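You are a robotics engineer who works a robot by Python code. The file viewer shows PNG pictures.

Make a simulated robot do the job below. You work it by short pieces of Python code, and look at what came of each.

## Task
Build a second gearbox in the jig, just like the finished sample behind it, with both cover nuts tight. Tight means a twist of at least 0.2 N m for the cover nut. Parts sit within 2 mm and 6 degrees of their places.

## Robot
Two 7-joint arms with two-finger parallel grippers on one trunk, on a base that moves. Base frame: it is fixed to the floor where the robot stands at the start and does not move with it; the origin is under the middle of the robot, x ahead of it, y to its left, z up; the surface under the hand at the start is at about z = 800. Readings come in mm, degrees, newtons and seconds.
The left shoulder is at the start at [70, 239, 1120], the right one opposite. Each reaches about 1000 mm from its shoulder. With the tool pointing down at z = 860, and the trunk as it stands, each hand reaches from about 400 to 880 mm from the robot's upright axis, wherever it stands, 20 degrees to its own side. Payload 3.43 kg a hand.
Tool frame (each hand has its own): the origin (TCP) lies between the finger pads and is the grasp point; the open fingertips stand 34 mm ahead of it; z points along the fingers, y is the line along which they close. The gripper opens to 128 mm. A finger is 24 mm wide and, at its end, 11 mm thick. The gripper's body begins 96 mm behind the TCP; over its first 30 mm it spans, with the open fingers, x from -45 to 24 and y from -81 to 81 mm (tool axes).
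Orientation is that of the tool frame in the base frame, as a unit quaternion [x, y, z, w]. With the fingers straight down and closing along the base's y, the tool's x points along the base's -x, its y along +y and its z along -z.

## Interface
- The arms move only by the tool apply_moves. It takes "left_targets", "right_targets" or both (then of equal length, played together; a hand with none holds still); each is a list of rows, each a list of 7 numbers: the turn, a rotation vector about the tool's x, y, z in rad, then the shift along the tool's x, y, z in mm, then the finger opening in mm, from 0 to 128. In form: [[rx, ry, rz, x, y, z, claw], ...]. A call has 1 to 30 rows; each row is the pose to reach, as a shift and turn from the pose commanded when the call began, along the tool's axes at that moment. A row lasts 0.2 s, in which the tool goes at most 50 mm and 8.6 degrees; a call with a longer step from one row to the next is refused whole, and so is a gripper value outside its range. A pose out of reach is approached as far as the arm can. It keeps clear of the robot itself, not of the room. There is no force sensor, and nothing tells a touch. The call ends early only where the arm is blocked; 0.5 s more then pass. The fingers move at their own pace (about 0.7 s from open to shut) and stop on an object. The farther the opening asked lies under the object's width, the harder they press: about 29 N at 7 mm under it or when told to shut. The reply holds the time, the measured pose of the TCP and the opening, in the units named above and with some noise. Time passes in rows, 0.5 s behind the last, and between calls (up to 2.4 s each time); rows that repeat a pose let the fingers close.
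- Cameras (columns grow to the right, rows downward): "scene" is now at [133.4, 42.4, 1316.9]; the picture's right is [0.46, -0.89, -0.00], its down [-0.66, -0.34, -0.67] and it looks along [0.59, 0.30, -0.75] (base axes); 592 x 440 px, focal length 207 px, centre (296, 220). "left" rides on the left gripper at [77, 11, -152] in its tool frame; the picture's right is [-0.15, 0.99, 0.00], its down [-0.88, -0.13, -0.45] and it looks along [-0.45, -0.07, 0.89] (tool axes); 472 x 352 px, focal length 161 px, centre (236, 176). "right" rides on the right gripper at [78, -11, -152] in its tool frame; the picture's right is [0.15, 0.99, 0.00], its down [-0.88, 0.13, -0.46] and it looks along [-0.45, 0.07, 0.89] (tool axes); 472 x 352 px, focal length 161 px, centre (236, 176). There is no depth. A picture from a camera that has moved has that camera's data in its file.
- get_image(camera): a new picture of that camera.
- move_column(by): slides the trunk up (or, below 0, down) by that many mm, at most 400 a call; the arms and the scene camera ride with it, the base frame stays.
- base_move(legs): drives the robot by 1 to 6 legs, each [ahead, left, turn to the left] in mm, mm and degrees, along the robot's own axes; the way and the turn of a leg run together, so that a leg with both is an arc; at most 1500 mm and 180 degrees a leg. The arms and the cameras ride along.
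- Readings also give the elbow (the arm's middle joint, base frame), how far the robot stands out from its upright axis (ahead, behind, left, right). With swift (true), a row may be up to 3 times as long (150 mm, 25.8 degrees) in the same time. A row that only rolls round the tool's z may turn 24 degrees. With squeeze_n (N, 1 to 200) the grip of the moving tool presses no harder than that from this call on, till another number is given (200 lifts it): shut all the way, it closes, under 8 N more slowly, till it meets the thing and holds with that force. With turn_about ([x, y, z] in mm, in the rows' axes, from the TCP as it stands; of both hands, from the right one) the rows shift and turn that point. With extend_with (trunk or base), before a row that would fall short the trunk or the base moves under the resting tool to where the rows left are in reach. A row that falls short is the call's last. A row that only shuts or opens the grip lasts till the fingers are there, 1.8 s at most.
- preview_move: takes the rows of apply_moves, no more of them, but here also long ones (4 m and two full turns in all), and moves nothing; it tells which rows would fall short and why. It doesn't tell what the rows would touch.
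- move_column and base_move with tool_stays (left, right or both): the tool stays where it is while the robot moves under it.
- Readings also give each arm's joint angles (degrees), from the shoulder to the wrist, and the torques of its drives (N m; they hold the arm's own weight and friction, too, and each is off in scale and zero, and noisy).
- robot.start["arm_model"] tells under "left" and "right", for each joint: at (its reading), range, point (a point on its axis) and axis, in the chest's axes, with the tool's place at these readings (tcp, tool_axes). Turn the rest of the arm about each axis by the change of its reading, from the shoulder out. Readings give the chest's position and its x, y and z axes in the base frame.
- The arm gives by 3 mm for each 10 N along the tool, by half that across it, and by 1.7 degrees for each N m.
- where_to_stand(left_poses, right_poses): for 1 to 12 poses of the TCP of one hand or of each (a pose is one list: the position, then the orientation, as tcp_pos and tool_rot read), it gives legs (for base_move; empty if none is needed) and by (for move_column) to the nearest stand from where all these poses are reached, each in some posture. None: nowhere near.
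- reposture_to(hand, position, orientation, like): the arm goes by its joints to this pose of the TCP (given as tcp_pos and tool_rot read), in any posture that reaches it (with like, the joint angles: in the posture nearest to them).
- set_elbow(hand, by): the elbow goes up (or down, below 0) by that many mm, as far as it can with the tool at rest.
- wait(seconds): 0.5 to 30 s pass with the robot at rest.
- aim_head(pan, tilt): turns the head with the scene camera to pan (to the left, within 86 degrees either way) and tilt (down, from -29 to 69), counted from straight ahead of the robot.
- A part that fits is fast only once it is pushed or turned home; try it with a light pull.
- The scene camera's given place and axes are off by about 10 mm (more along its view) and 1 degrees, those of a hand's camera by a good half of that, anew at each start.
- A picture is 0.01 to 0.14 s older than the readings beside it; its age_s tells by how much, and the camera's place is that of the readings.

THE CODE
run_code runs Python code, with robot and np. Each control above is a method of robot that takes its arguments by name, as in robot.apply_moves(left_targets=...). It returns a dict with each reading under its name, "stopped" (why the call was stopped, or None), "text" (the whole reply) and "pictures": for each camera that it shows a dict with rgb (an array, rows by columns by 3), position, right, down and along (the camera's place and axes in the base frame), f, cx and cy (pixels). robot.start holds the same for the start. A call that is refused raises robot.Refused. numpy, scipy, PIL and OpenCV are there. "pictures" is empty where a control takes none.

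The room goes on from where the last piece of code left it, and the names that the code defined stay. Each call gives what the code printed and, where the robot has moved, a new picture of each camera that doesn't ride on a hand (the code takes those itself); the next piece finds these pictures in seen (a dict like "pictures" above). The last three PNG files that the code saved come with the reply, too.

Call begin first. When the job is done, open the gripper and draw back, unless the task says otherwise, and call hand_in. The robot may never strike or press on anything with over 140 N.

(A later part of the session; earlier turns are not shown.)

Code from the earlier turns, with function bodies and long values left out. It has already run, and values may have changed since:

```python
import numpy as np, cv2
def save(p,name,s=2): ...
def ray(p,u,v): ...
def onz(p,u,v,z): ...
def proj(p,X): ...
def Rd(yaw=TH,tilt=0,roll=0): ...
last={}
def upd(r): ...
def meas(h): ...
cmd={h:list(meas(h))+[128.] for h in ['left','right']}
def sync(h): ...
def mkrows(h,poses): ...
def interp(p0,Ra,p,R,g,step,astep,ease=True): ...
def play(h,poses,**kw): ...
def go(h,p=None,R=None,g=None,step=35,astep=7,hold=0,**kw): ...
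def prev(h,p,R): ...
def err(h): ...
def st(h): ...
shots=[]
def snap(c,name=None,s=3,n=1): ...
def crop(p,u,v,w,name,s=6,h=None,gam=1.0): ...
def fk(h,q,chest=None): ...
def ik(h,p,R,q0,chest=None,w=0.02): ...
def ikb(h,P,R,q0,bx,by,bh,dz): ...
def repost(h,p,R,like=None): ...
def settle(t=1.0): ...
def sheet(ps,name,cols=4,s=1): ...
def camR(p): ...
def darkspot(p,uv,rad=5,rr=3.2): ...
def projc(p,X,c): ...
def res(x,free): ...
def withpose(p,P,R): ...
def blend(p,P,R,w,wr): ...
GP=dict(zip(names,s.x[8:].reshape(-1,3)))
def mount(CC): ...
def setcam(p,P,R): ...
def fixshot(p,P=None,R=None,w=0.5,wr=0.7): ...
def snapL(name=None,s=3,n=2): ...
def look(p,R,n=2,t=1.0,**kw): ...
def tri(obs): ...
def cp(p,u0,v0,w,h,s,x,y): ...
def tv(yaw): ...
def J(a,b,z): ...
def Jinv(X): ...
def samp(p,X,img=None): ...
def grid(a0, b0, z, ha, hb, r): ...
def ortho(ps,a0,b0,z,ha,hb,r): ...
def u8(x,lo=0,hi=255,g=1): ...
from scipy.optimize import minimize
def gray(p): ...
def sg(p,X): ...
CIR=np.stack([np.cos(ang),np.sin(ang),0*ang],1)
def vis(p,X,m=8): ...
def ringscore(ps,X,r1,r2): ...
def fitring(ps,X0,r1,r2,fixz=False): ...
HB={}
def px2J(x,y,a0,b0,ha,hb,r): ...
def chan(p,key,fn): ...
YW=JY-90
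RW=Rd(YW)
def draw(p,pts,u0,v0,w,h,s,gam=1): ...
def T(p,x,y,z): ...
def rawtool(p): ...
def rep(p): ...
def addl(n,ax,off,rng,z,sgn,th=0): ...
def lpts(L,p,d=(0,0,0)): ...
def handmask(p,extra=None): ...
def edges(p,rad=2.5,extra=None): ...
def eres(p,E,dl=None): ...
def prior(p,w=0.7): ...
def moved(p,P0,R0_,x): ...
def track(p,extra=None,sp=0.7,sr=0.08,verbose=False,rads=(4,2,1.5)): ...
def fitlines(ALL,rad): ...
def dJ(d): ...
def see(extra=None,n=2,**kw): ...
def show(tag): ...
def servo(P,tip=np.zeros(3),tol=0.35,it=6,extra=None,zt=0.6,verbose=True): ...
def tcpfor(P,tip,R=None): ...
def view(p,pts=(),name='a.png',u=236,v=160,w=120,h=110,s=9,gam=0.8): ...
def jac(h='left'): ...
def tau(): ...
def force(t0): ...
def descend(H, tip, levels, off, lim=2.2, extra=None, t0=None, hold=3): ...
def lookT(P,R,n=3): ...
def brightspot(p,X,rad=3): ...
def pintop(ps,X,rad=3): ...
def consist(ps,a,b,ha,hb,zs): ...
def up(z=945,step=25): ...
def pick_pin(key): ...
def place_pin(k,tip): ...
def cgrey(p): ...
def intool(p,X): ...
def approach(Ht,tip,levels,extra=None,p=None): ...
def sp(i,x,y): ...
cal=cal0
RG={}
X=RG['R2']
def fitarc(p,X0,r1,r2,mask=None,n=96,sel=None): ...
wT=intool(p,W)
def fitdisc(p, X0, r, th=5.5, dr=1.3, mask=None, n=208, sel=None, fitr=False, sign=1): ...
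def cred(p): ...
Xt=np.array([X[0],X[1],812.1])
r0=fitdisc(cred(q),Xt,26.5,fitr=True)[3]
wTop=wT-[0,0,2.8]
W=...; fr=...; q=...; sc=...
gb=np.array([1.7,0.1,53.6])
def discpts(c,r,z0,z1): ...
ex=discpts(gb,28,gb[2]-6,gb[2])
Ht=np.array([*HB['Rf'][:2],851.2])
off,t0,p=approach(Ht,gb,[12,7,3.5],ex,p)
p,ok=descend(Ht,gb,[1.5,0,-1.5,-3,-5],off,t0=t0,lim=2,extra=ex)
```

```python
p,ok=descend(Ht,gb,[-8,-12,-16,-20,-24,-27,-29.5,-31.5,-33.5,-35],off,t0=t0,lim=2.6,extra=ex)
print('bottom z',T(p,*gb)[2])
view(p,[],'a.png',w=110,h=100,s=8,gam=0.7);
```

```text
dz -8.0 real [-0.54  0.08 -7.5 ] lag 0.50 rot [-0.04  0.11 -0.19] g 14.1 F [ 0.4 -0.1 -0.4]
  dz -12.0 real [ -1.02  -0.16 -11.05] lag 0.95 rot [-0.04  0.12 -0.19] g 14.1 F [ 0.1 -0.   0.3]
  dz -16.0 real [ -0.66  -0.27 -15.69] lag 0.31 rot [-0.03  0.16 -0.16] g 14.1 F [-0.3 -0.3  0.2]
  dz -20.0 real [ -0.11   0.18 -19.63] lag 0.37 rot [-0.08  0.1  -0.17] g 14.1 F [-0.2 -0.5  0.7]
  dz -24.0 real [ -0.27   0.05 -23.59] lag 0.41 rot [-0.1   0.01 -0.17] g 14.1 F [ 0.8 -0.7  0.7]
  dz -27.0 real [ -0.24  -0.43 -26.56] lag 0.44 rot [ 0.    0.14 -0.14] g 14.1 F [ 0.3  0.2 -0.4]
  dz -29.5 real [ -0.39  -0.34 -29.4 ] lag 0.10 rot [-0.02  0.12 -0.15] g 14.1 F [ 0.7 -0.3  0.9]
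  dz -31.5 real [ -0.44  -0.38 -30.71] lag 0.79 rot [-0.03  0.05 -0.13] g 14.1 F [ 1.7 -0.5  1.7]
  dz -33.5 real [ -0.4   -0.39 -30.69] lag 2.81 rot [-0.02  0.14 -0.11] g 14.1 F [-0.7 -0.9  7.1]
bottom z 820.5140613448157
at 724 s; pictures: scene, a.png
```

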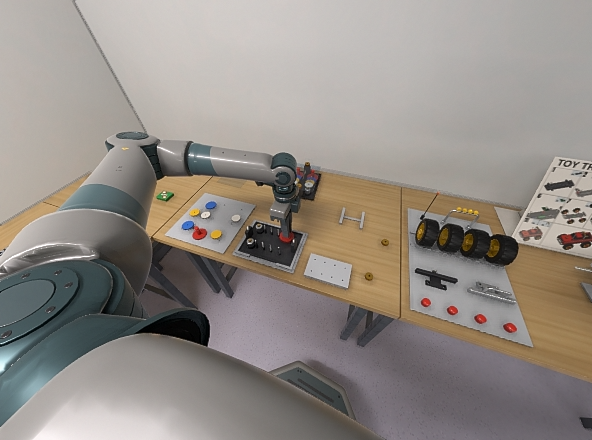

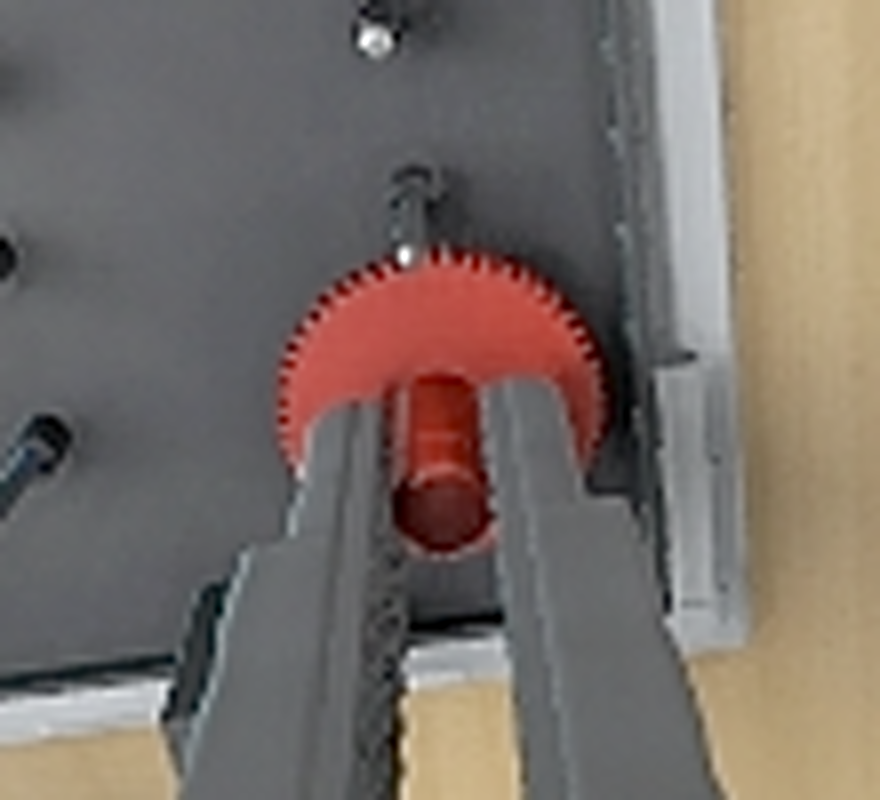

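```python
go('left',cmd['left'][0]+[0,0,2],hold=2); go('left',g=28,hold=4)
go('left',cmd['left'][0]+[0,0,30],step=8); up(950)
X=RG['R1']; Xt=np.array([X[0],X[1],812.1])
go('left',[X[0],X[1],950],RW,g=40)
p=look([X[0],X[1],895],RW,step=20)
p=look([X[0],X[1],860],RW,step=10,n=3)
W,sc,fr,r=fitdisc(cred(p),Xt,26.5,fitr=True); e=intool(p,W); print('open',e,sc,fr,r)
if np.hypot(*e[:2])>1.2:
    p=look(cmd['left'][0]+RW@np.r_[e[:2],0],RW,n=3)
    W,sc,fr,r=fitdisc(cred(p),Xt,26.5,fitr=True); e=intool(p,W); print('open',e,sc,fr,r)
go('left',g=24,hold=2); go('left',g=18,hold=1); go('left',g=0,hold=5); st('left')
p=snapL(n=3); W,sc,fr,_=fitdisc(cred(p),Xt,r0); wT=intool(p,W); print('shut',wT,sc,fr)
go('left',cmd['left'][0]+[0,0,20],step=5,hold=3)
p=snapL(n=3); W,sc,fr,_=fitdisc(cred(p),T(p,*wT),r0); w2=intool(p,W); print('lifted',w2,sc,fr)
view(p,[(x,(0,255,0)) for x in W+27*CIR],'a.png',w=80,h=80,s=9);
```

```text
open [-0.4   1.15 47.62] 0.429165794859466 0.5192307692307693 25.699242356130604
open [ 0.11 -0.08 47.76] 0.42368172504786417 0.5192307692307693 25.698983037854177
left p [391.7 593.6 859.2] err [-0.68 -0.51 -0.8 ] [ 0.09 -0.08 -0.15] g 14.1 q [71.4, 92.5, -93.2, 111.1, 82.4, -69.3, -62.1] t 740.5
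shut [ 0.4  -0.67 47.25] 0.4209717320086626 0.35096153846153844
lifted [ 0.21 -0.91 47.25] 0.3644014908383028 0.34134615384615385
at 742 s; pictures: scene, a.png
```

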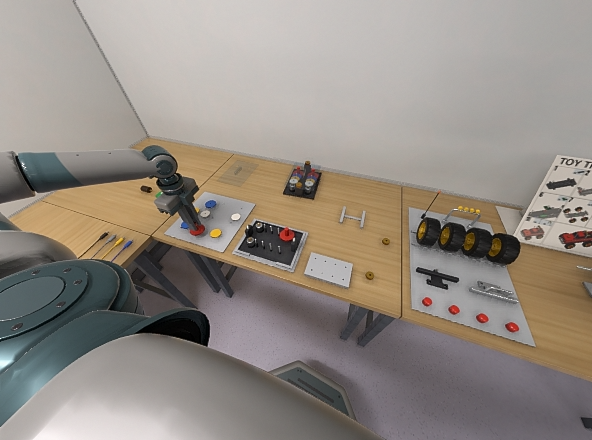

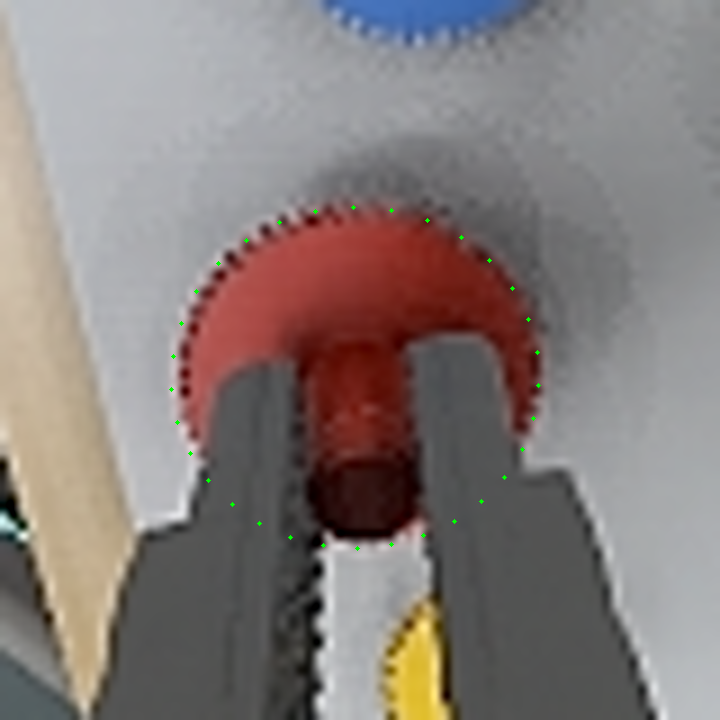

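```python
gb=np.array([0.25,0.3,47.5+5.6]); ex=discpts(gb,28,gb[2]-6,gb[2])
up(950)
Ht=np.array([*HB['Rn'][:2],851.2])
go('left',tcpfor(Ht+[0,0,45],gb),hold=2); go('left',tcpfor(Ht+[0,0,22],gb),step=12,hold=4)
p=see(ex,verbose=True)
off,t0,p=approach(Ht,gb,[12,7,3.5],ex,p)
p,ok=descend(Ht,gb,[1.5,0,-1.5,-3,-5,-8,-12,-16,-20,-24,-27,-29.5],off,t0=t0,lim=2,extra=ex)
if ok:
    p,ok=descend(Ht,gb,[-31.5,-33.5],off,t0=t0,lim=3,extra=ex)
zb=T(p,*gb)[2]; print('bottom z',zb)
view(p,[],'a.png',w=110,h=100,s=8,gam=0.7)
if abs(zb-820.5)<1:
    go('left',cmd['left'][0]+[0,0,2],hold=2); go('left',g=28,hold=4)
    go('left',cmd['left'][0]+[0,0,30],step=8); up(950)
```

```text
358 P-cmd [-1.15 -0.02 -0.78] rot [ 0.05 -0.06 -0.12] dprior [-0.27 -0.1  -0.35] sd [0.21 0.19 0.19] n 269 med 0.10
  hover [ 1.26 -0.28  3.14]
  dz 1.5 real [0.42 0.19 0.93] lag -0.57 rot [ 0.04 -0.06 -0.1 ] g 14.1 F [-0.2  0.1  0.4]
  dz 0.0 real [-0.04  0.49  0.06] lag 0.06 rot [ 0.01 -0.07 -0.11] g 14.1 F [-0.2  0.3  1.1]
  dz -1.5 real [-0.16 -0.24 -1.87] lag -0.37 rot [ 0.05 -0.11 -0.12] g 14.1 F [-0.2  0.3  0.6]
  dz -3.0 real [ 0.47  0.25 -3.5 ] lag -0.50 rot [ 0.04 -0.07 -0.1 ] g 14.1 F [-0.4  0.2  0.8]
  dz -5.0 real [-0.09  0.03 -6.02] lag -1.02 rot [ 0.03 -0.1  -0.11] g 14.1 F [-0.4  0.5  0.2]
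  dz -8.0 real [-0.56  0.28 -8.93] lag -0.93 rot [ 0.04 -0.08 -0.11] g 14.1 F [-0.1 -0.1  0.3]
  dz -12.0 real [ -0.57  -0.82 -13.35] lag -1.35 rot [ 0.04 -0.12 -0.12] g 14.1 F [0.1 0.5 0.3]
  dz -16.0 real [ -0.3   -0.38 -16.81] lag -0.81 rot [ 0.04 -0.1  -0.1 ] g 14.1 F [-0.1  0.   0.8]
  dz -20.0 real [ -0.15   0.08 -20.04] lag -0.04 rot [ 0.02 -0.1  -0.1 ] g 14.1 F [ 0.5  0.1 -0.2]
  dz -24.0 real [ -0.12   0.21 -24.24] lag -0.24 rot [-0.01 -0.18 -0.11] g 14.1 F [ 1.1 -0.4  2.4]
  dz -27.0 real [ -0.11   0.22 -26.99] lag 0.01 rot [-0.06 -0.18 -0.1 ] g 14.1 F [ 1.9 -0.6  1. ]
  dz -29.5 real [ -0.1    0.15 -29.66] lag -0.16 rot [-0.04 -0.19 -0.12] g 14.1 F [ 1.7 -0.9  1.3]
  dz -31.5 real [ -0.08   0.03 -30.55] lag 0.95 rot [ 0.02 -0.18 -0.13] g 14.1 F [ 1.7 -0.1  4.1]
  dz -33.5 real [ -0.1    0.02 -30.58] lag 2.92 rot [ 0.06 -0.23 -0.14] g 14.1 F [1.2 0.5 8.8]
bottom z 820.6166501222053
at 769 s; pictures: scene, a.png
```

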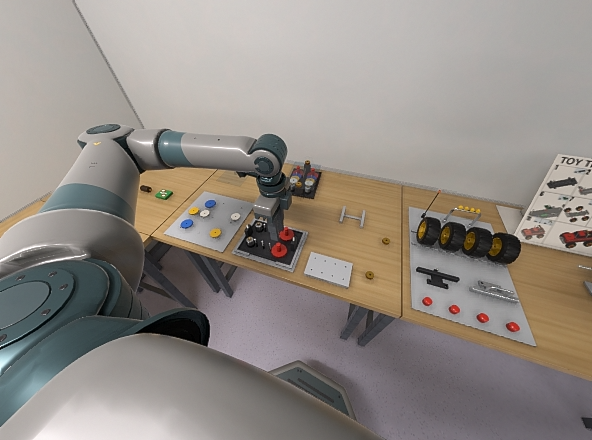

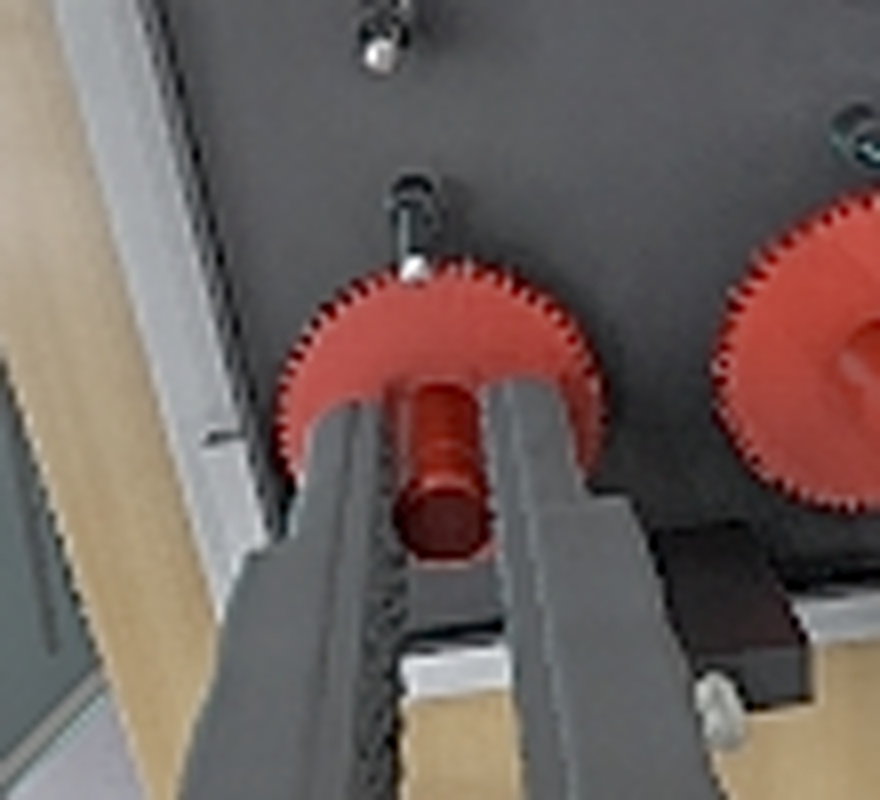

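```python
PEG=[onz(shots[5],86+u/5,v/5,809) for u,v in [(450,335),(1068,217),(787,602),(531,641),(593,870),(817,836)]]
print([Jinv(x)[:2].round() for x in PEG]); print({k:Jinv(x).round(1) for k,x in GP.items()})
RAD=dict(W=19,Y=21,B=23); onmat=set(GP)
def clear(k,yaw,m=6):
    R=Rd(yaw); r=RAD[k[0]]; best=99
    obs=[(GP[j],RAD[j[0]]) for j in onmat if j!=k]+[(x,2.5) for x in PEG]
    for X,ro in obs:
        d=R.T@(X-GP[k]); dx=max(abs(d[0])-12,0); dy=max(r-abs(d[1]),abs(d[1])-(r+m+12),0)
        best=min(best,np.hypot(dx,dy)-ro)
    return best
for k in GP: print(k,[(d,round(clear(k,YW+d))) for d in range(-60,91,15)])
```

```text
[array([-49., 190.]), array([-50., 360.]), array([ 35., 274.]), array([ 35., 190.]), array([120., 191.]), array([118., 275.])]
{'Y1': array([-34.6, 209.8, 818.5]), 'B1': array([-30.8, 341.6, 818.3]), 'Y2': array([ 36.1, 360.3, 818.2]), 'W1': array([ 38.1, 307.2, 818.5]), 'W2': array([ 62.4, 180.4, 818.8]), 'B2': array([ 95. , 321.1, 818.6])}
Y1 [(-60, 12), (-45, 18), (-30, 19), (-15, 14), (0, 8), (15, 1), (30, -2), (45, -2), (60, -2), (75, -2), (90, 0)]
B1 [(-60, -2), (-45, -2), (-30, -2), (-15, -2), (0, 5), (15, 7), (30, 6), (45, 8), (60, 17), (75, 13), (90, 6)]
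Y2 [(-60, -4), (-45, 5), (-30, 9), (-15, 7), (0, 6), (15, 7), (30, 6), (45, 8), (60, -2), (75, -7), (90, -5)]
W1 [(-60, -5), (-45, 3), (-30, 6), (-15, -1), (0, -3), (15, -1), (30, -3), (45, 0), (60, -3), (75, -7), (90, -5)]
W2 [(-60, 4), (-45, -2), (-30, -2), (-15, -2), (0, -2), (15, 2), (30, 8), (45, 13), (60, 19), (75, 21), (90, 15)]
B2 [(-60, 8), (-45, 6), (-30, 9), (-15, 0), (0, -3), (15, -1), (30, -3), (45, 2), (60, 11), (75, 20), (90, 10)]
at 769 s; pictures: none, as the robot has not moved
```

```python
def bore(p,X):
    q=chan(p,'m',lambda im:np.log(im.max(2)+30))
    return fitring([q],X,1.5,3.2,fixz=True)
def matpose(p,skip=()):
    # refine tool position from the bores of the gears still on the mat
    return p
def around_gear(k,dy,depth=6.0):
    R=Rd(YW+dy); X=GP[k].copy(); X[2]=818.4; g=2*RAD[k[0]]+12
    go('left',[X[0],X[1],930],R,g=g)
    p=look([X[0],X[1],868],R,step=20,t=0.5)
    W,sc=bore(p,X); e=intool(p,W); print('above',e,round(sc,2)); assert np.hypot(*e[:2])<4 and sc>0.3
    P=cmd['left'][0]+R@np.r_[e[:2]*0.7,0]; P[2]=818.4-depth+34
    p=look(P,R,step=8,t=0.5)
    for i in range(3):
        W,sc=bore(p,X); e=intool(p,W); print('around',e,round(sc,2))
        d=np.r_[e[:2],e[2]-(34-depth)]
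        if abs(d[0])<0.8 and abs(d[1])<0.6 and abs(d[2])<0.6 or i==2: break
        d=d*max(1,0.8/np.linalg.norm(d))
        p=look(cmd['left'][0]+R@d,R,t=0.5)
    return p,X,e
p,X,e=around_gear('B1',60)
view(p,[(x,(0,255,0)) for x in X+23*CIR],'a.png',w=110,h=100,s=8);
```

```text
above [-1.55  0.97 49.02] 0.69
around [ 0.41  0.34 27.56] 0.67
at 776 s; pictures: scene, a.png
```

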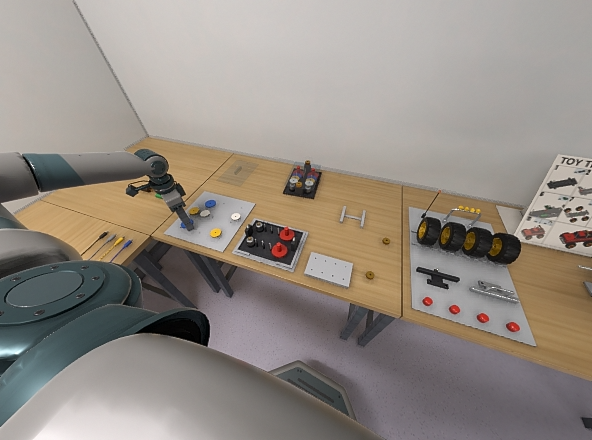

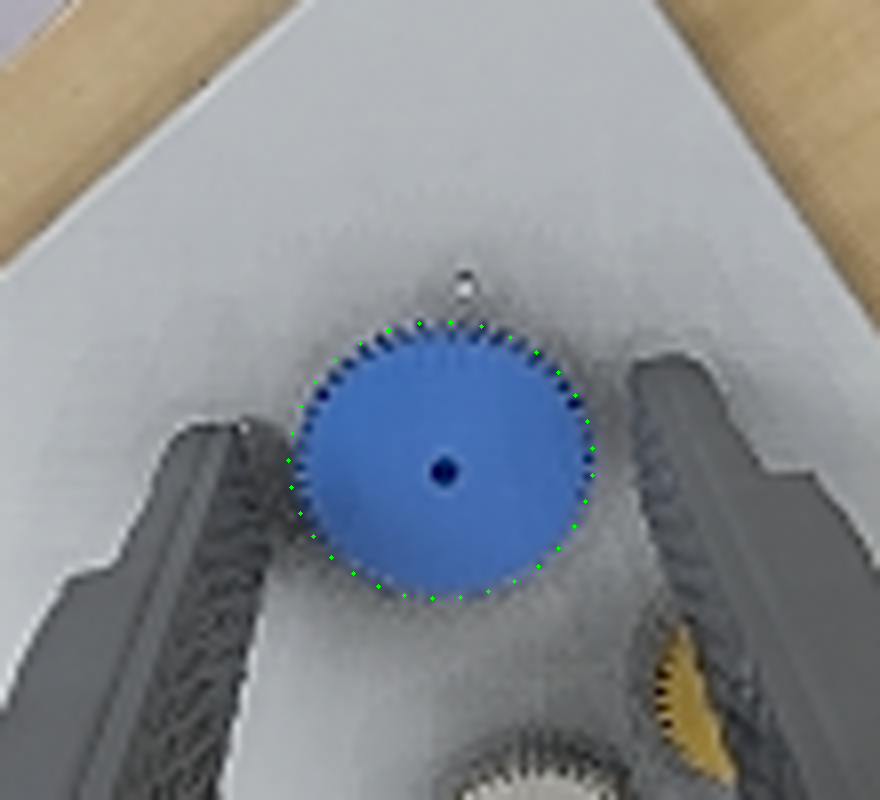

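```python
def close_gear(k,X):
    D=2*RAD[k[0]]
    go('left',g=D+5,hold=1); go('left',g=D+1,hold=1); go('left',g=0,hold=5)
    p=snapL(n=3); W,sc=bore(p,X); e=intool(p,W); print('shut',e,round(sc,2),'g',last['left_gripper_width'])
    go('left',cmd['left'][0]+[0,0,20],step=5,hold=3)
    p=snapL(n=3); W,sc=bore(p,T(p,*e)); e2=intool(p,W); print('lifted',e2,round(sc,2),'g',last['left_gripper_width'])
    onmat.discard(k)
    return p,e2
p,e=close_gear('B1',X)
view(p,[(x,(0,255,0)) for x in T(p,*e)+23*CIR],'a.png',w=80,h=80,s=11,v=165);
```

```text
shut [-0.13  0.11 27.8 ] 0.66 g 41.9
lifted [-0.15  0.09 27.8 ] 0.6 g 41.9
at 781 s; pictures: scene, a.png
```

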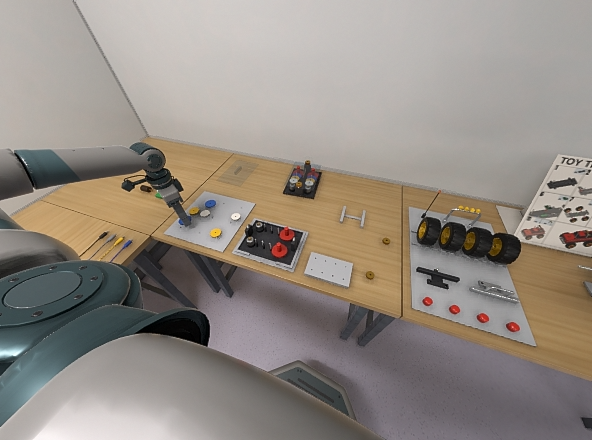

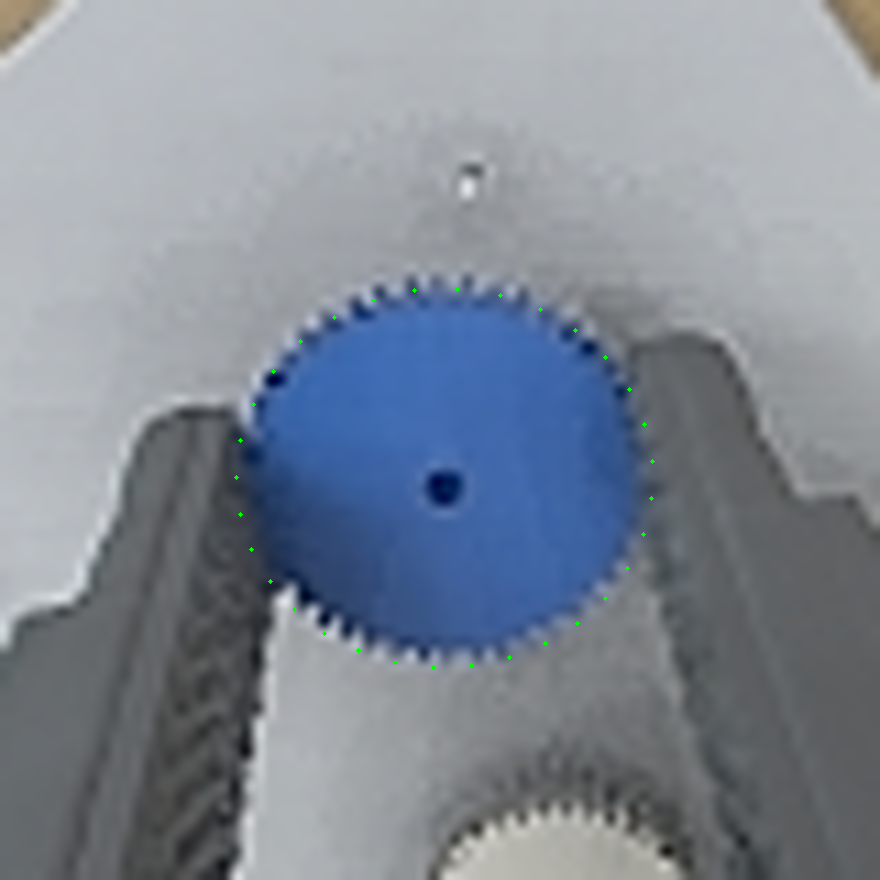

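```python
def start_gear(hk,e):
    gb=np.array([e[0],e[1]+0.1,e[2]+12]); ex=discpts(gb,RAD[hk[0]]+1,e[2],e[2]+6)
    up(940)
    Ht=np.array([*HB[hk][:2],851.2])
    go('left',tcpfor(Ht+[0,0,45],gb,RW),RW,hold=2); go('left',tcpfor(Ht+[0,0,22],gb),step=12,hold=4)
    p=see(ex); W,sc=bore(p,T(p,*e)); print('in hand',intool(p,W),round(sc,2))
    off,t0,p=approach(Ht,gb,[12,7,3.5],ex,p)
    return gb,ex,Ht,off,t0
gb,ex,Ht,off,t0=start_gear('Bf',e)
p,ok=descend(Ht,gb,[1.5,0,-1.5,-3,-5,-8,-12,-16,-20,-23,-25,-26.5,-28,-29.5],off,t0=t0,lim=1.8,extra=ex)
print('bottom z',T(p,*gb)[2])
view(p,[(x,(0,255,0)) for x in T(p,*e)+23*CIR],'a.png',w=110,h=100,s=8,gam=0.7);
```

```text
in hand [-0.16  0.1  27.8 ] 0.76
  hover [0.35 0.18 4.23]
  dz 1.5 real [-0.04  0.14  1.4 ] lag -0.10 rot [ 0.16 -0.08  0.19] g 41.9 F [ 0.1 -0.2 -1. ]
  dz 0.0 real [-0.32 -0.23  0.17] lag 0.17 rot [ 0.12 -0.08  0.19] g 41.9 F [-0.4  0.1  0.4]
  dz -1.5 real [ 0.   -0.33 -1.34] lag 0.16 rot [ 0.11 -0.11  0.17] g 41.9 F [-0.3  0.2  0.7]
  dz -3.0 real [-0.38 -0.09 -2.36] lag 0.64 rot [ 0.1  -0.06  0.16] g 41.9 F [ 0.  -0.1  0.1]
  dz -5.0 real [-0.47 -0.68 -4.18] lag 0.82 rot [ 0.11 -0.08  0.17] g 41.9 F [ 0.  -0.1  0.1]
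  dz -8.0 real [-0.85 -0.39 -8.16] lag -0.16 rot [ 0.11 -0.08  0.17] g 41.9 F [-0.1 -0.  -0.2]
  dz -12.0 real [ -1.22  -0.29 -11.65] lag 0.35 rot [ 0.11 -0.08  0.19] g 41.9 F [ 0.2 -0.   1.4]
  dz -16.0 real [ -0.95  -0.49 -15.54] lag 0.46 rot [ 0.11 -0.07  0.19] g 41.9 F [0.2 0.1 0.4]
  dz -20.0 real [ -0.88  -0.95 -20.01] lag -0.01 rot [ 0.11 -0.08  0.2 ] g 41.9 F [0.6 0.4 0.3]
  dz -23.0 real [ -0.88  -0.85 -22.61] lag 0.39 rot [ 0.11 -0.13  0.18] g 41.9 F [ 1.5 -0.3  0.3]
  dz -25.0 real [ -0.82  -0.67 -24.92] lag 0.08 rot [ 0.14 -0.16  0.21] g 41.9 F [ 2.2 -0.4  1.8]
  dz -26.5 real [ -0.55  -0.62 -26.21] lag 0.29 rot [ 0.12 -0.06  0.14] g 41.9 F [ 0.3 -0.3  1. ]
  dz -28.0 real [ -0.34  -0.88 -28.3 ] lag -0.30 rot [ 0.13 -0.04  0.19] g 41.9 F [0.2 0.1 0.2]
  dz -29.5 real [ -0.04  -0.22 -29.32] lag 0.18 rot [ 0.13 -0.06  0.2 ] g 41.9 F [ 0.2 -0.   1.3]
bottom z 821.883215077849
at 804 s; pictures: scene, a.png
```

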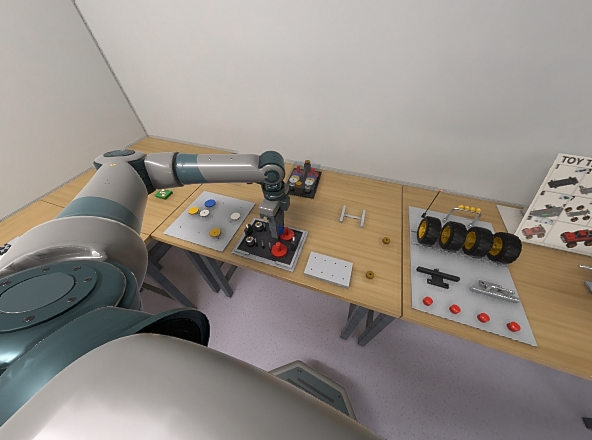

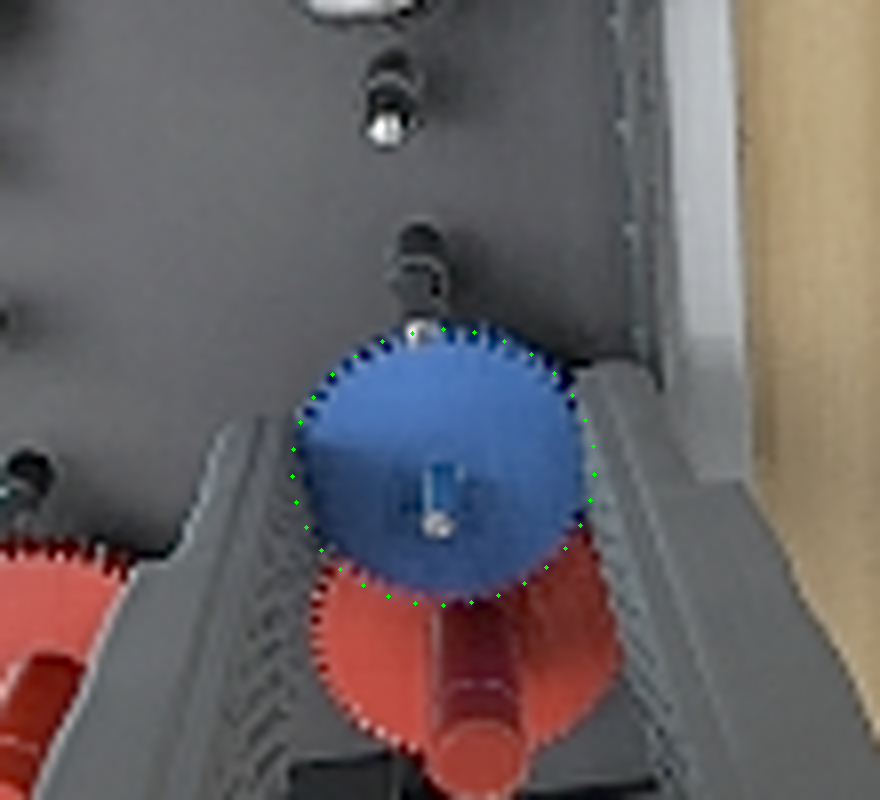

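```python
def finish_gear(hk,gb,ex,Ht,off,t0):
    bot=HB[hk][2]-851.2
    p,ok=descend(Ht,gb,[bot-0.7,bot-2.2],off,t0=t0,lim=2.5,extra=ex)
    zb=T(p,*gb)[2]; print('bottom z',zb,'boss',HB[hk][2])
    return p,abs(zb-HB[hk][2])<1.0
def release_gear(hk):
    go('left',cmd['left'][0]+[0,0,1.5],hold=2); go('left',g=2*RAD[hk[0]]+6,hold=4)
    go('left',cmd['left'][0]+[0,0,35],step=8); 
p,ok=finish_gear('Bf',gb,ex,Ht,off,t0)
if ok:
    release_gear('Bf'); p=see(n=3)
    X=np.array([*HB['Bf'][:2],832.4])
    view(p,[(x,(0,255,0)) for x in X+23*CIR],'a.png',w=130,h=110,s=8,gam=0.7,v=140); up(940)
```

```text
dz -31.5 real [ -0.31  -0.83 -30.98] lag 0.51 rot [ 0.15 -0.17  0.19] g 41.9 F [ 1.4 -0.2  0.8]
  dz -33.0 real [ -0.31  -0.79 -30.99] lag 1.99 rot [ 0.1  -0.17  0.22] g 41.9 F [ 1.5 -0.7  4.3]
bottom z 820.2110703034479 boss 820.4182558974322
at 810 s; pictures: scene, a.png
```

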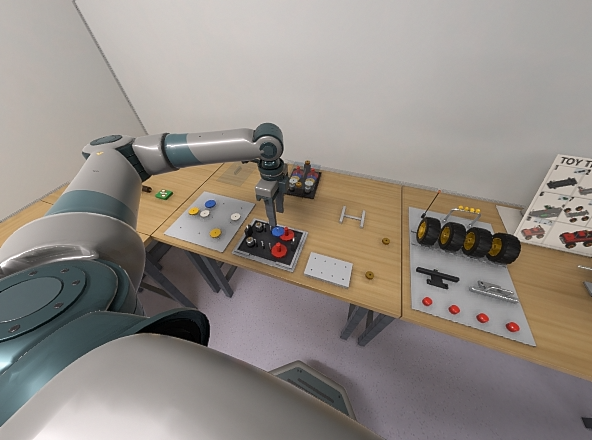

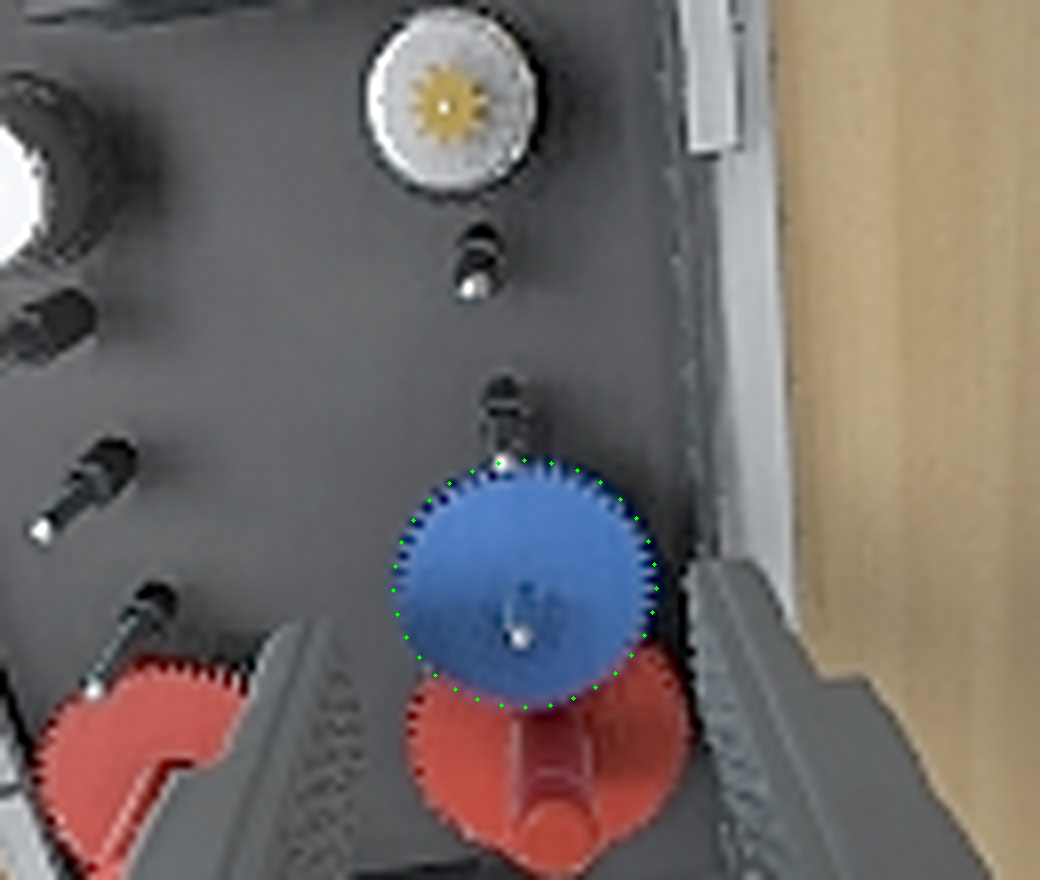

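```python
def do_gear(k,dy,hk,depth=6.0):
    global gb,ex,Ht,off,t0,e,p
    p,X,e=around_gear(k,dy,depth); p,e=close_gear(k,X)
    i1=view(p,[(x,(0,255,0)) for x in T(p,*e)+RAD[k[0]]*CIR],None,w=100,h=100,s=6,v=160)
    D=2*RAD[k[0]]
    assert D-6<last['left_gripper_width']<D+1
    e=e+[0.3,0,0]
    gb,ex,Ht,off,t0=start_gear(hk,e)
    bot=HB[hk][2]-851.2
    lv=[1.5,0,-1.5,-3,-5]+list(np.arange(-8,bot+7.5,-3.5))+[bot+7,bot+5.5,bot+4,bot+2.5,bot+1.2]
    p,ok=descend(Ht,gb,lv,off,t0=t0,lim=1.8,extra=ex)
    if ok: p,ok=finish_gear(hk,gb,ex,Ht,off,t0)
    i2=view(p,[(x,(0,255,0)) for x in T(p,*e)+RAD[k[0]]*CIR],None,w=100,h=100,s=6,gam=0.7); ims=[i1,i2]
    if ok:
        release_gear(hk); p=see(n=3); X=HB[hk]+[0,0,12]
        ims.append(view(p,[(x,(0,255,0)) for x in X+RAD[k[0]]*CIR],None,w=100,h=100,s=6,gam=0.7,v=150)); up(940)
    sheet(ims,'a.png',3); print(hk,ok); return ok
do_gear('B2',75,'Bn');
```

```text
above [-1.04  0.48 48.9 ] 0.53
around [-0.23 -0.18 27.65] 0.62
shut [-0.13  0.09 27.78] 0.59 g 41.6
lifted [-0.15  0.08 27.78] 0.54 g 41.6
in hand [-0.16  0.09 27.78] 0.81
  hover [ 0.06 -0.29  3.1 ]
  dz 1.5 real [-0.33 -0.58  1.92] lag 0.42 rot [-0.17 -0.05  0.24] g 41.6 F [-0.3 -0.2  0.1]
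  dz 0.0 real [-0.65 -0.34  1.04] lag 1.04 rot [-0.16 -0.04  0.25] g 41.6 F [-0.3 -0.  -0.1]
  dz -1.5 real [-0.31 -0.23 -1.26] lag 0.24 rot [-0.19 -0.06  0.24] g 41.6 F [-0.5  0.2  1.3]
  dz -3.0 real [-0.48 -0.49 -2.78] lag 0.22 rot [-0.18 -0.03  0.24] g 41.6 F [-0.1 -0.2  0.5]
  dz -5.0 real [-0.85 -0.18 -4.74] lag 0.26 rot [-0.17 -0.02  0.24] g 41.6 F [ 0.1  0.3 -0.4]
  dz -8.0 real [-0.05 -0.47 -7.65] lag 0.35 rot [-0.16 -0.02  0.26] g 41.6 F [-0.1  0.3 -0.7]
  dz -11.5 real [ -0.15   0.48 -11.1 ] lag 0.40 rot [-0.15 -0.07  0.23] g 41.6 F [-0.1  0.  -0.6]
  dz -15.0 real [ -0.61   0.26 -14.43] lag 0.57 rot [-0.19 -0.03  0.23] g 41.6 F [-0.  -0.1 -1. ]
  dz -18.5 real [ -0.06  -0.52 -17.99] lag 0.51 rot [-0.16 -0.06  0.24] g 41.6 F [ 0.  -0.1  0.3]
  dz -22.0 real [ -0.76  -0.13 -21.63] lag 0.37 rot [-0.13 -0.09  0.24] g 41.6 F [ 0.1  0.  -0.4]
  dz -23.8 real [  0.1   -0.41 -23.4 ] lag 0.42 rot [-0.16 -0.05  0.24] g 41.6 F [ 0.   0.1 -0.9]
  dz -25.3 real [ -0.41  -0.09 -25.24] lag 0.07 rot [-0.15 -0.06  0.23] g 41.6 F [-0.   0.1 -0.6]
  dz -26.8 real [ -0.01   0.02 -26.74] lag 0.08 rot [-0.14 -0.07  0.24] g 41.6 F [-0.3 -0.3  0.9]
  dz -28.3 real [ -0.42   0.29 -27.61] lag 0.71 rot [-0.15 -0.06  0.23] g 41.6 F [ 0.2  0.1 -1. ]
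  dz -29.6 real [  0.03   0.39 -29.61] lag 0.01 rot [-0.17 -0.05  0.24] g 41.6 F [-0.1  0.4 -0.1]
  dz -31.5 real [ -0.2    0.5  -30.44] lag 1.07 rot [-0.2  -0.06  0.23] g 41.6 F [ 0.8 -0.6  1.2]
  dz -33.0 real [ -0.22   0.51 -30.52] lag 2.50 rot [-0.19 -0.13  0.23] g 41.6 F [ 0.7 -0.3  3.4]
bottom z 820.6796472345926 boss 820.3841803075981
Bn True
at 851 s; pictures: scene, a.png
```

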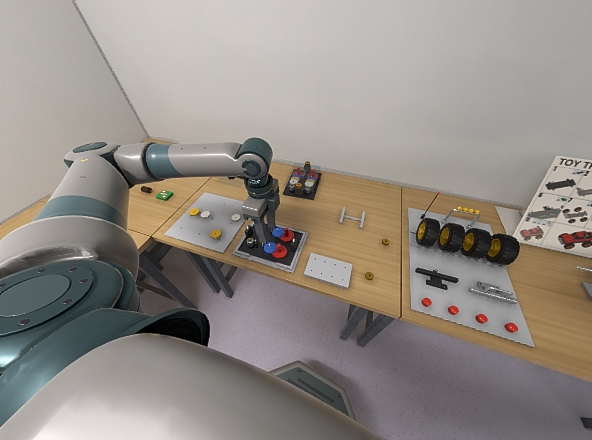

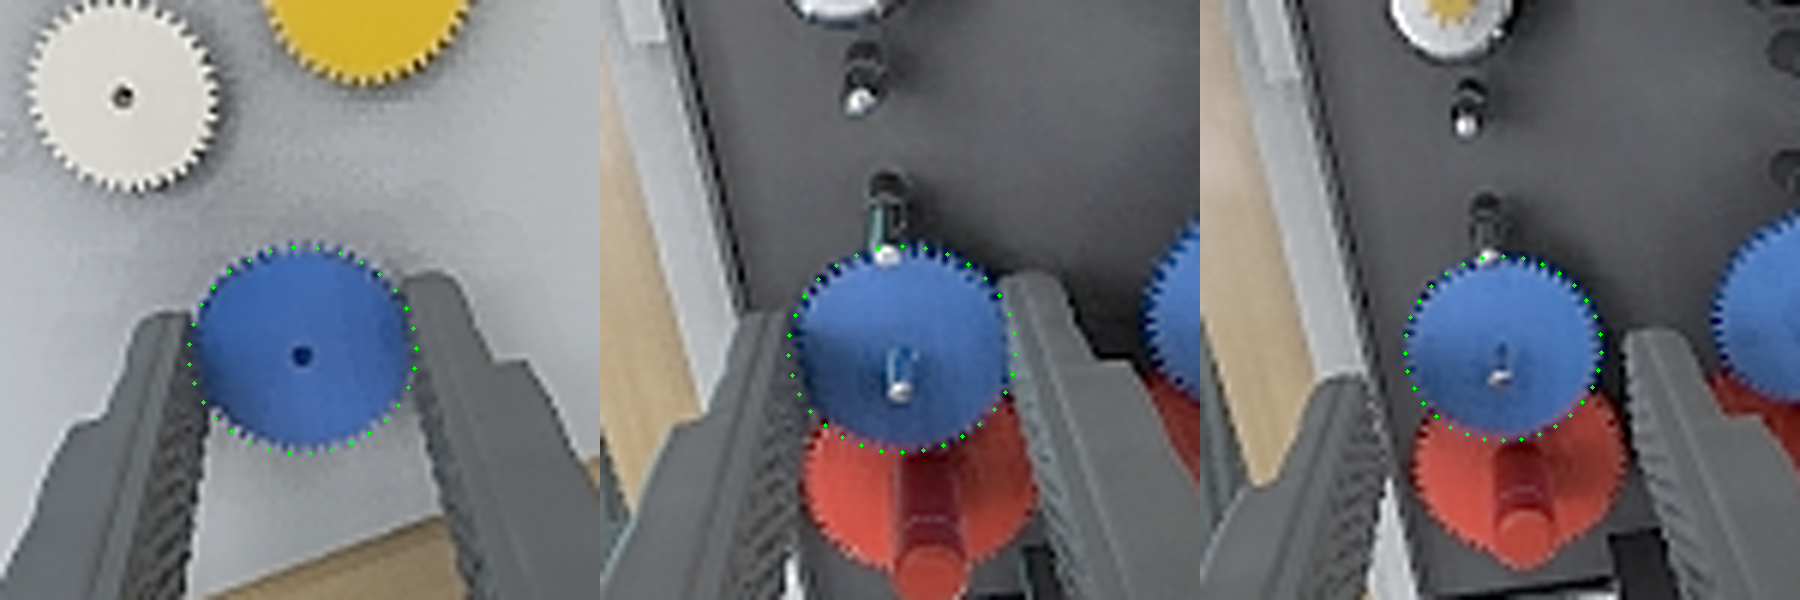

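```python
for k in onmat: print(k,[(d,round(clear(k,YW+d))) for d in range(-60,91,15)])
do_gear('Y1',-30,'Yf');
```

```text
W2 [(-60, 4), (-45, -2), (-30, -2), (-15, -2), (0, -2), (15, 2), (30, 8), (45, 13), (60, 19), (75, 21), (90, 15)]
Y2 [(-60, -4), (-45, 5), (-30, 14), (-15, 20), (0, 26), (15, 22), (30, 16), (45, 8), (60, -2), (75, -7), (90, -5)]
Y1 [(-60, 12), (-45, 18), (-30, 19), (-15, 14), (0, 8), (15, 1), (30, -2), (45, -2), (60, -2), (75, -2), (90, 0)]
W1 [(-60, -5), (-45, 3), (-30, 12), (-15, 18), (0, 23), (15, 18), (30, 13), (45, 6), (60, -3), (75, -7), (90, -5)]
above [ 0.88  0.56 49.49] 0.87
around [ 0.93  0.72 27.84] 0.89
around [-0.07 -0.75 27.5 ] 0.88
around [-0.8  -0.01 28.78] 0.89
shut [-0.45  0.1  28.91] 0.65 g 37.4
lifted [-0.45  0.12 28.91] 0.62 g 37.4
in hand [-0.49  0.12 28.91] 0.84
  hover [0.36 0.01 2.85]
  dz 1.5 real [-0.02 -0.4   1.7 ] lag 0.20 rot [-0.05  0.07 -0.02] g 37.4 F [-0.3 -0.1  0.8]
  dz 0.0 real [0.2  0.18 0.12] lag 0.12 rot [-0.07  0.09 -0.01] g 37.4 F [-0.  -0.5 -1.3]
  dz -1.5 real [ 0.11 -0.66 -1.7 ] lag -0.20 rot [-0.04  0.09 -0.  ] g 37.4 F [-0.3 -0.2  0.6]
  dz -3.0 real [ 0.56 -0.61 -3.14] lag -0.14 rot [-0.06  0.11 -0.01] g 37.4 F [-0.4 -0.3  1.1]
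  dz -5.0 real [ 0.32 -0.2  -5.33] lag -0.33 rot [-0.08  0.08 -0.05] g 37.4 F [-0.2 -0.4  0.4]
  dz -8.0 real [ 0.31 -0.69 -8.35] lag -0.35 rot [-0.11  0.06 -0.02] g 37.4 F [-0.1 -0.3  0.4]
  dz -11.5 real [ -0.08  -0.38 -11.13] lag 0.37 rot [-0.08  0.06 -0.03] g 37.4 F [-0.2 -0.2  0.3]
  dz -15.0 real [  0.19  -0.03 -14.84] lag 0.16 rot [-0.07  0.07 -0.04] g 37.4 F [ 0.1 -0.4 -0.1]
  dz -17.4 real [  0.12  -0.55 -17.84] lag -0.45 rot [-0.07  0.06 -0.03] g 37.4 F [-0.4 -0.2  0.1]
  dz -18.9 real [ -0.26  -0.19 -18.79] lag 0.10 rot [-0.06  0.05 -0.02] g 37.4 F [-0.1 -0.3  0.4]
  dz -20.4 real [ -0.48   0.17 -20.8 ] lag -0.41 rot [-0.08  0.09 -0.05] g 37.4 F [ 0.1 -0.4  0.9]
  dz -21.9 real [  0.3    0.04 -21.49] lag 0.40 rot [-0.07  0.07 -0.02] g 37.4 F [-0.3 -0.3  0.5]
  dz -23.2 real [ -0.09   0.31 -22.55] lag 0.64 rot [-0.04  0.09 -0.03] g 37.4 F [-0.1 -0.5 -0. ]
  dz -25.1 real [  0.58   0.12 -23.83] lag 1.26 rot [ 0.    0.06 -0.03] g 37.4 F [0.2 0.8 1.9]
  dz -26.6 real [  0.59  -0.03 -23.9 ] lag 2.69 rot [ 0.02  0.08 -0.04] g 37.4 F [-0.5  1.6  6.6]
bottom z 827.297243149756 boss 826.8116137494735
Yf True
at 892 s; pictures: scene, a.png
```

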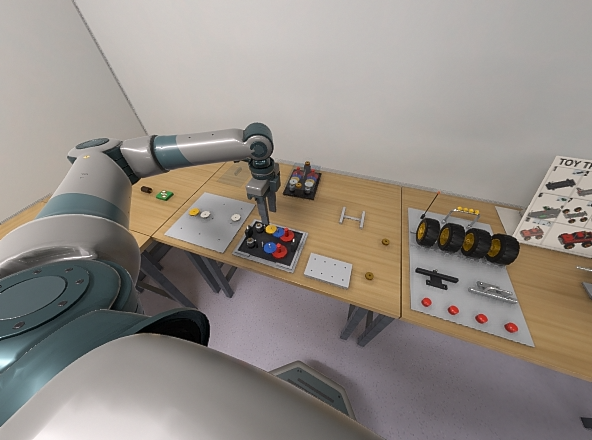

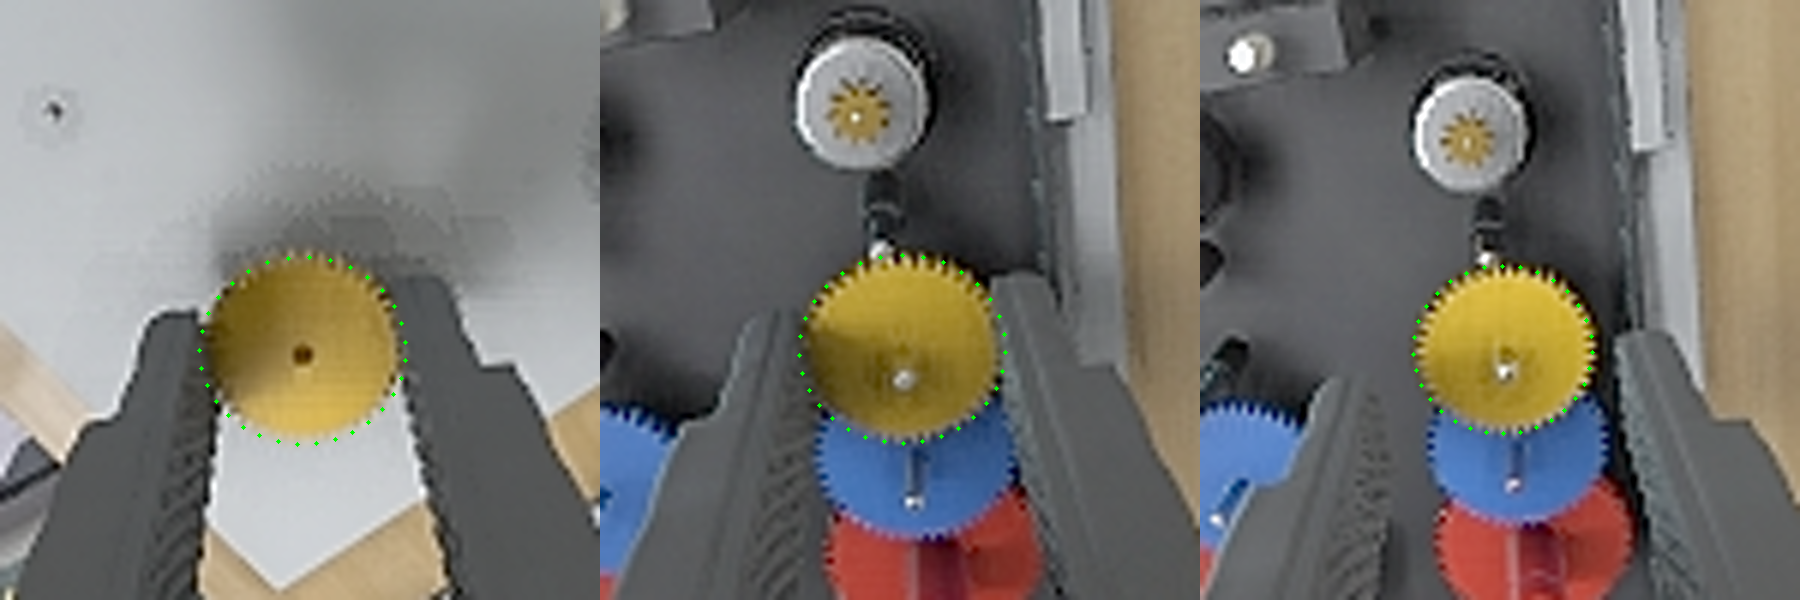

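```python
do_gear('Y2',0,'Yn');
```

```text
above [-0.44  1.89 49.51] 0.89
around [-0.2   0.45 27.99] 0.71
shut [-0.55  0.15 28.53] 0.5 g 38.0
lifted [-0.5   0.16 28.53] 0.49 g 38.0
in hand [-0.5   0.07 28.53] 0.9
  hover [-0.27  0.16  3.37]
  dz 1.5 real [0.26 0.36 1.2 ] lag -0.30 rot [-0.07  0.06 -0.03] g 38.0 F [-0.8  0.3  0.9]
  dz 0.0 real [-0.21  0.49 -0.17] lag -0.17 rot [-0.04  0.04 -0.02] g 38.0 F [-0.4  0.4  1.6]
  dz -1.5 real [-0.33 -0.07 -2.05] lag -0.55 rot [-0.06  0.03 -0.02] g 38.0 F [-0.4  0.3  2.1]
  dz -3.0 real [ 0.07  0.08 -3.36] lag -0.36 rot [-0.05  0.07 -0.01] g 38.0 F [-0.9  0.4  3.2]
  dz -5.0 real [-0.35  0.37 -5.21] lag -0.21 rot [-0.04  0.03 -0.  ] g 38.0 F [0.2 0.2 0.8]
  dz -8.0 real [-0.36 -0.38 -7.88] lag 0.12 rot [-0.06  0.05 -0.01] g 38.0 F [-0.2  0.5  2.1]
  dz -11.5 real [ -0.74   0.17 -11.35] lag 0.15 rot [-0.06  0.02 -0.03] g 38.0 F [0.5 0.1 2.1]
  dz -15.0 real [ -0.7   -0.16 -14.7 ] lag 0.30 rot [-0.02  0.03 -0.  ] g 38.0 F [0.4 0.4 2.6]
  dz -17.2 real [ -0.19   0.43 -17.51] lag -0.27 rot [-0.07  0.05 -0.03] g 38.0 F [-0.   0.1  1.9]
  dz -18.7 real [ -0.26   0.56 -19.18] lag -0.44 rot [-0.06 -0.01  0.  ] g 38.0 F [ 0.8 -0.4  1.2]
  dz -20.2 real [ -0.29   0.66 -20.83] lag -0.60 rot [-0.06 -0.03 -0.01] g 38.0 F [ 1.1 -0.8  2.6]
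  dz -21.7 real [ -0.29   0.49 -21.95] lag -0.21 rot [-0.02 -0.03  0.  ] g 38.0 F [ 1.  -0.6  1.8]
  dz -23.0 real [ -0.28   0.66 -23.49] lag -0.46 rot [-0.05 -0.05 -0.03] g 38.0 F [ 1.5 -0.9  2.9]
  dz -24.9 real [ -0.17   0.44 -23.56] lag 1.38 rot [ 0.06 -0.02 -0.  ] g 38.0 F [0.7 0.9 5. ]
  dz -26.4 real [ -0.16   0.4  -23.63] lag 2.80 rot [ 0.09 -0.02 -0.01] g 38.0 F [-0.2  2.   7.7]
bottom z 827.5662348155147 boss 826.9631127171608
Yn True
at 931 s; pictures: scene, a.png
```

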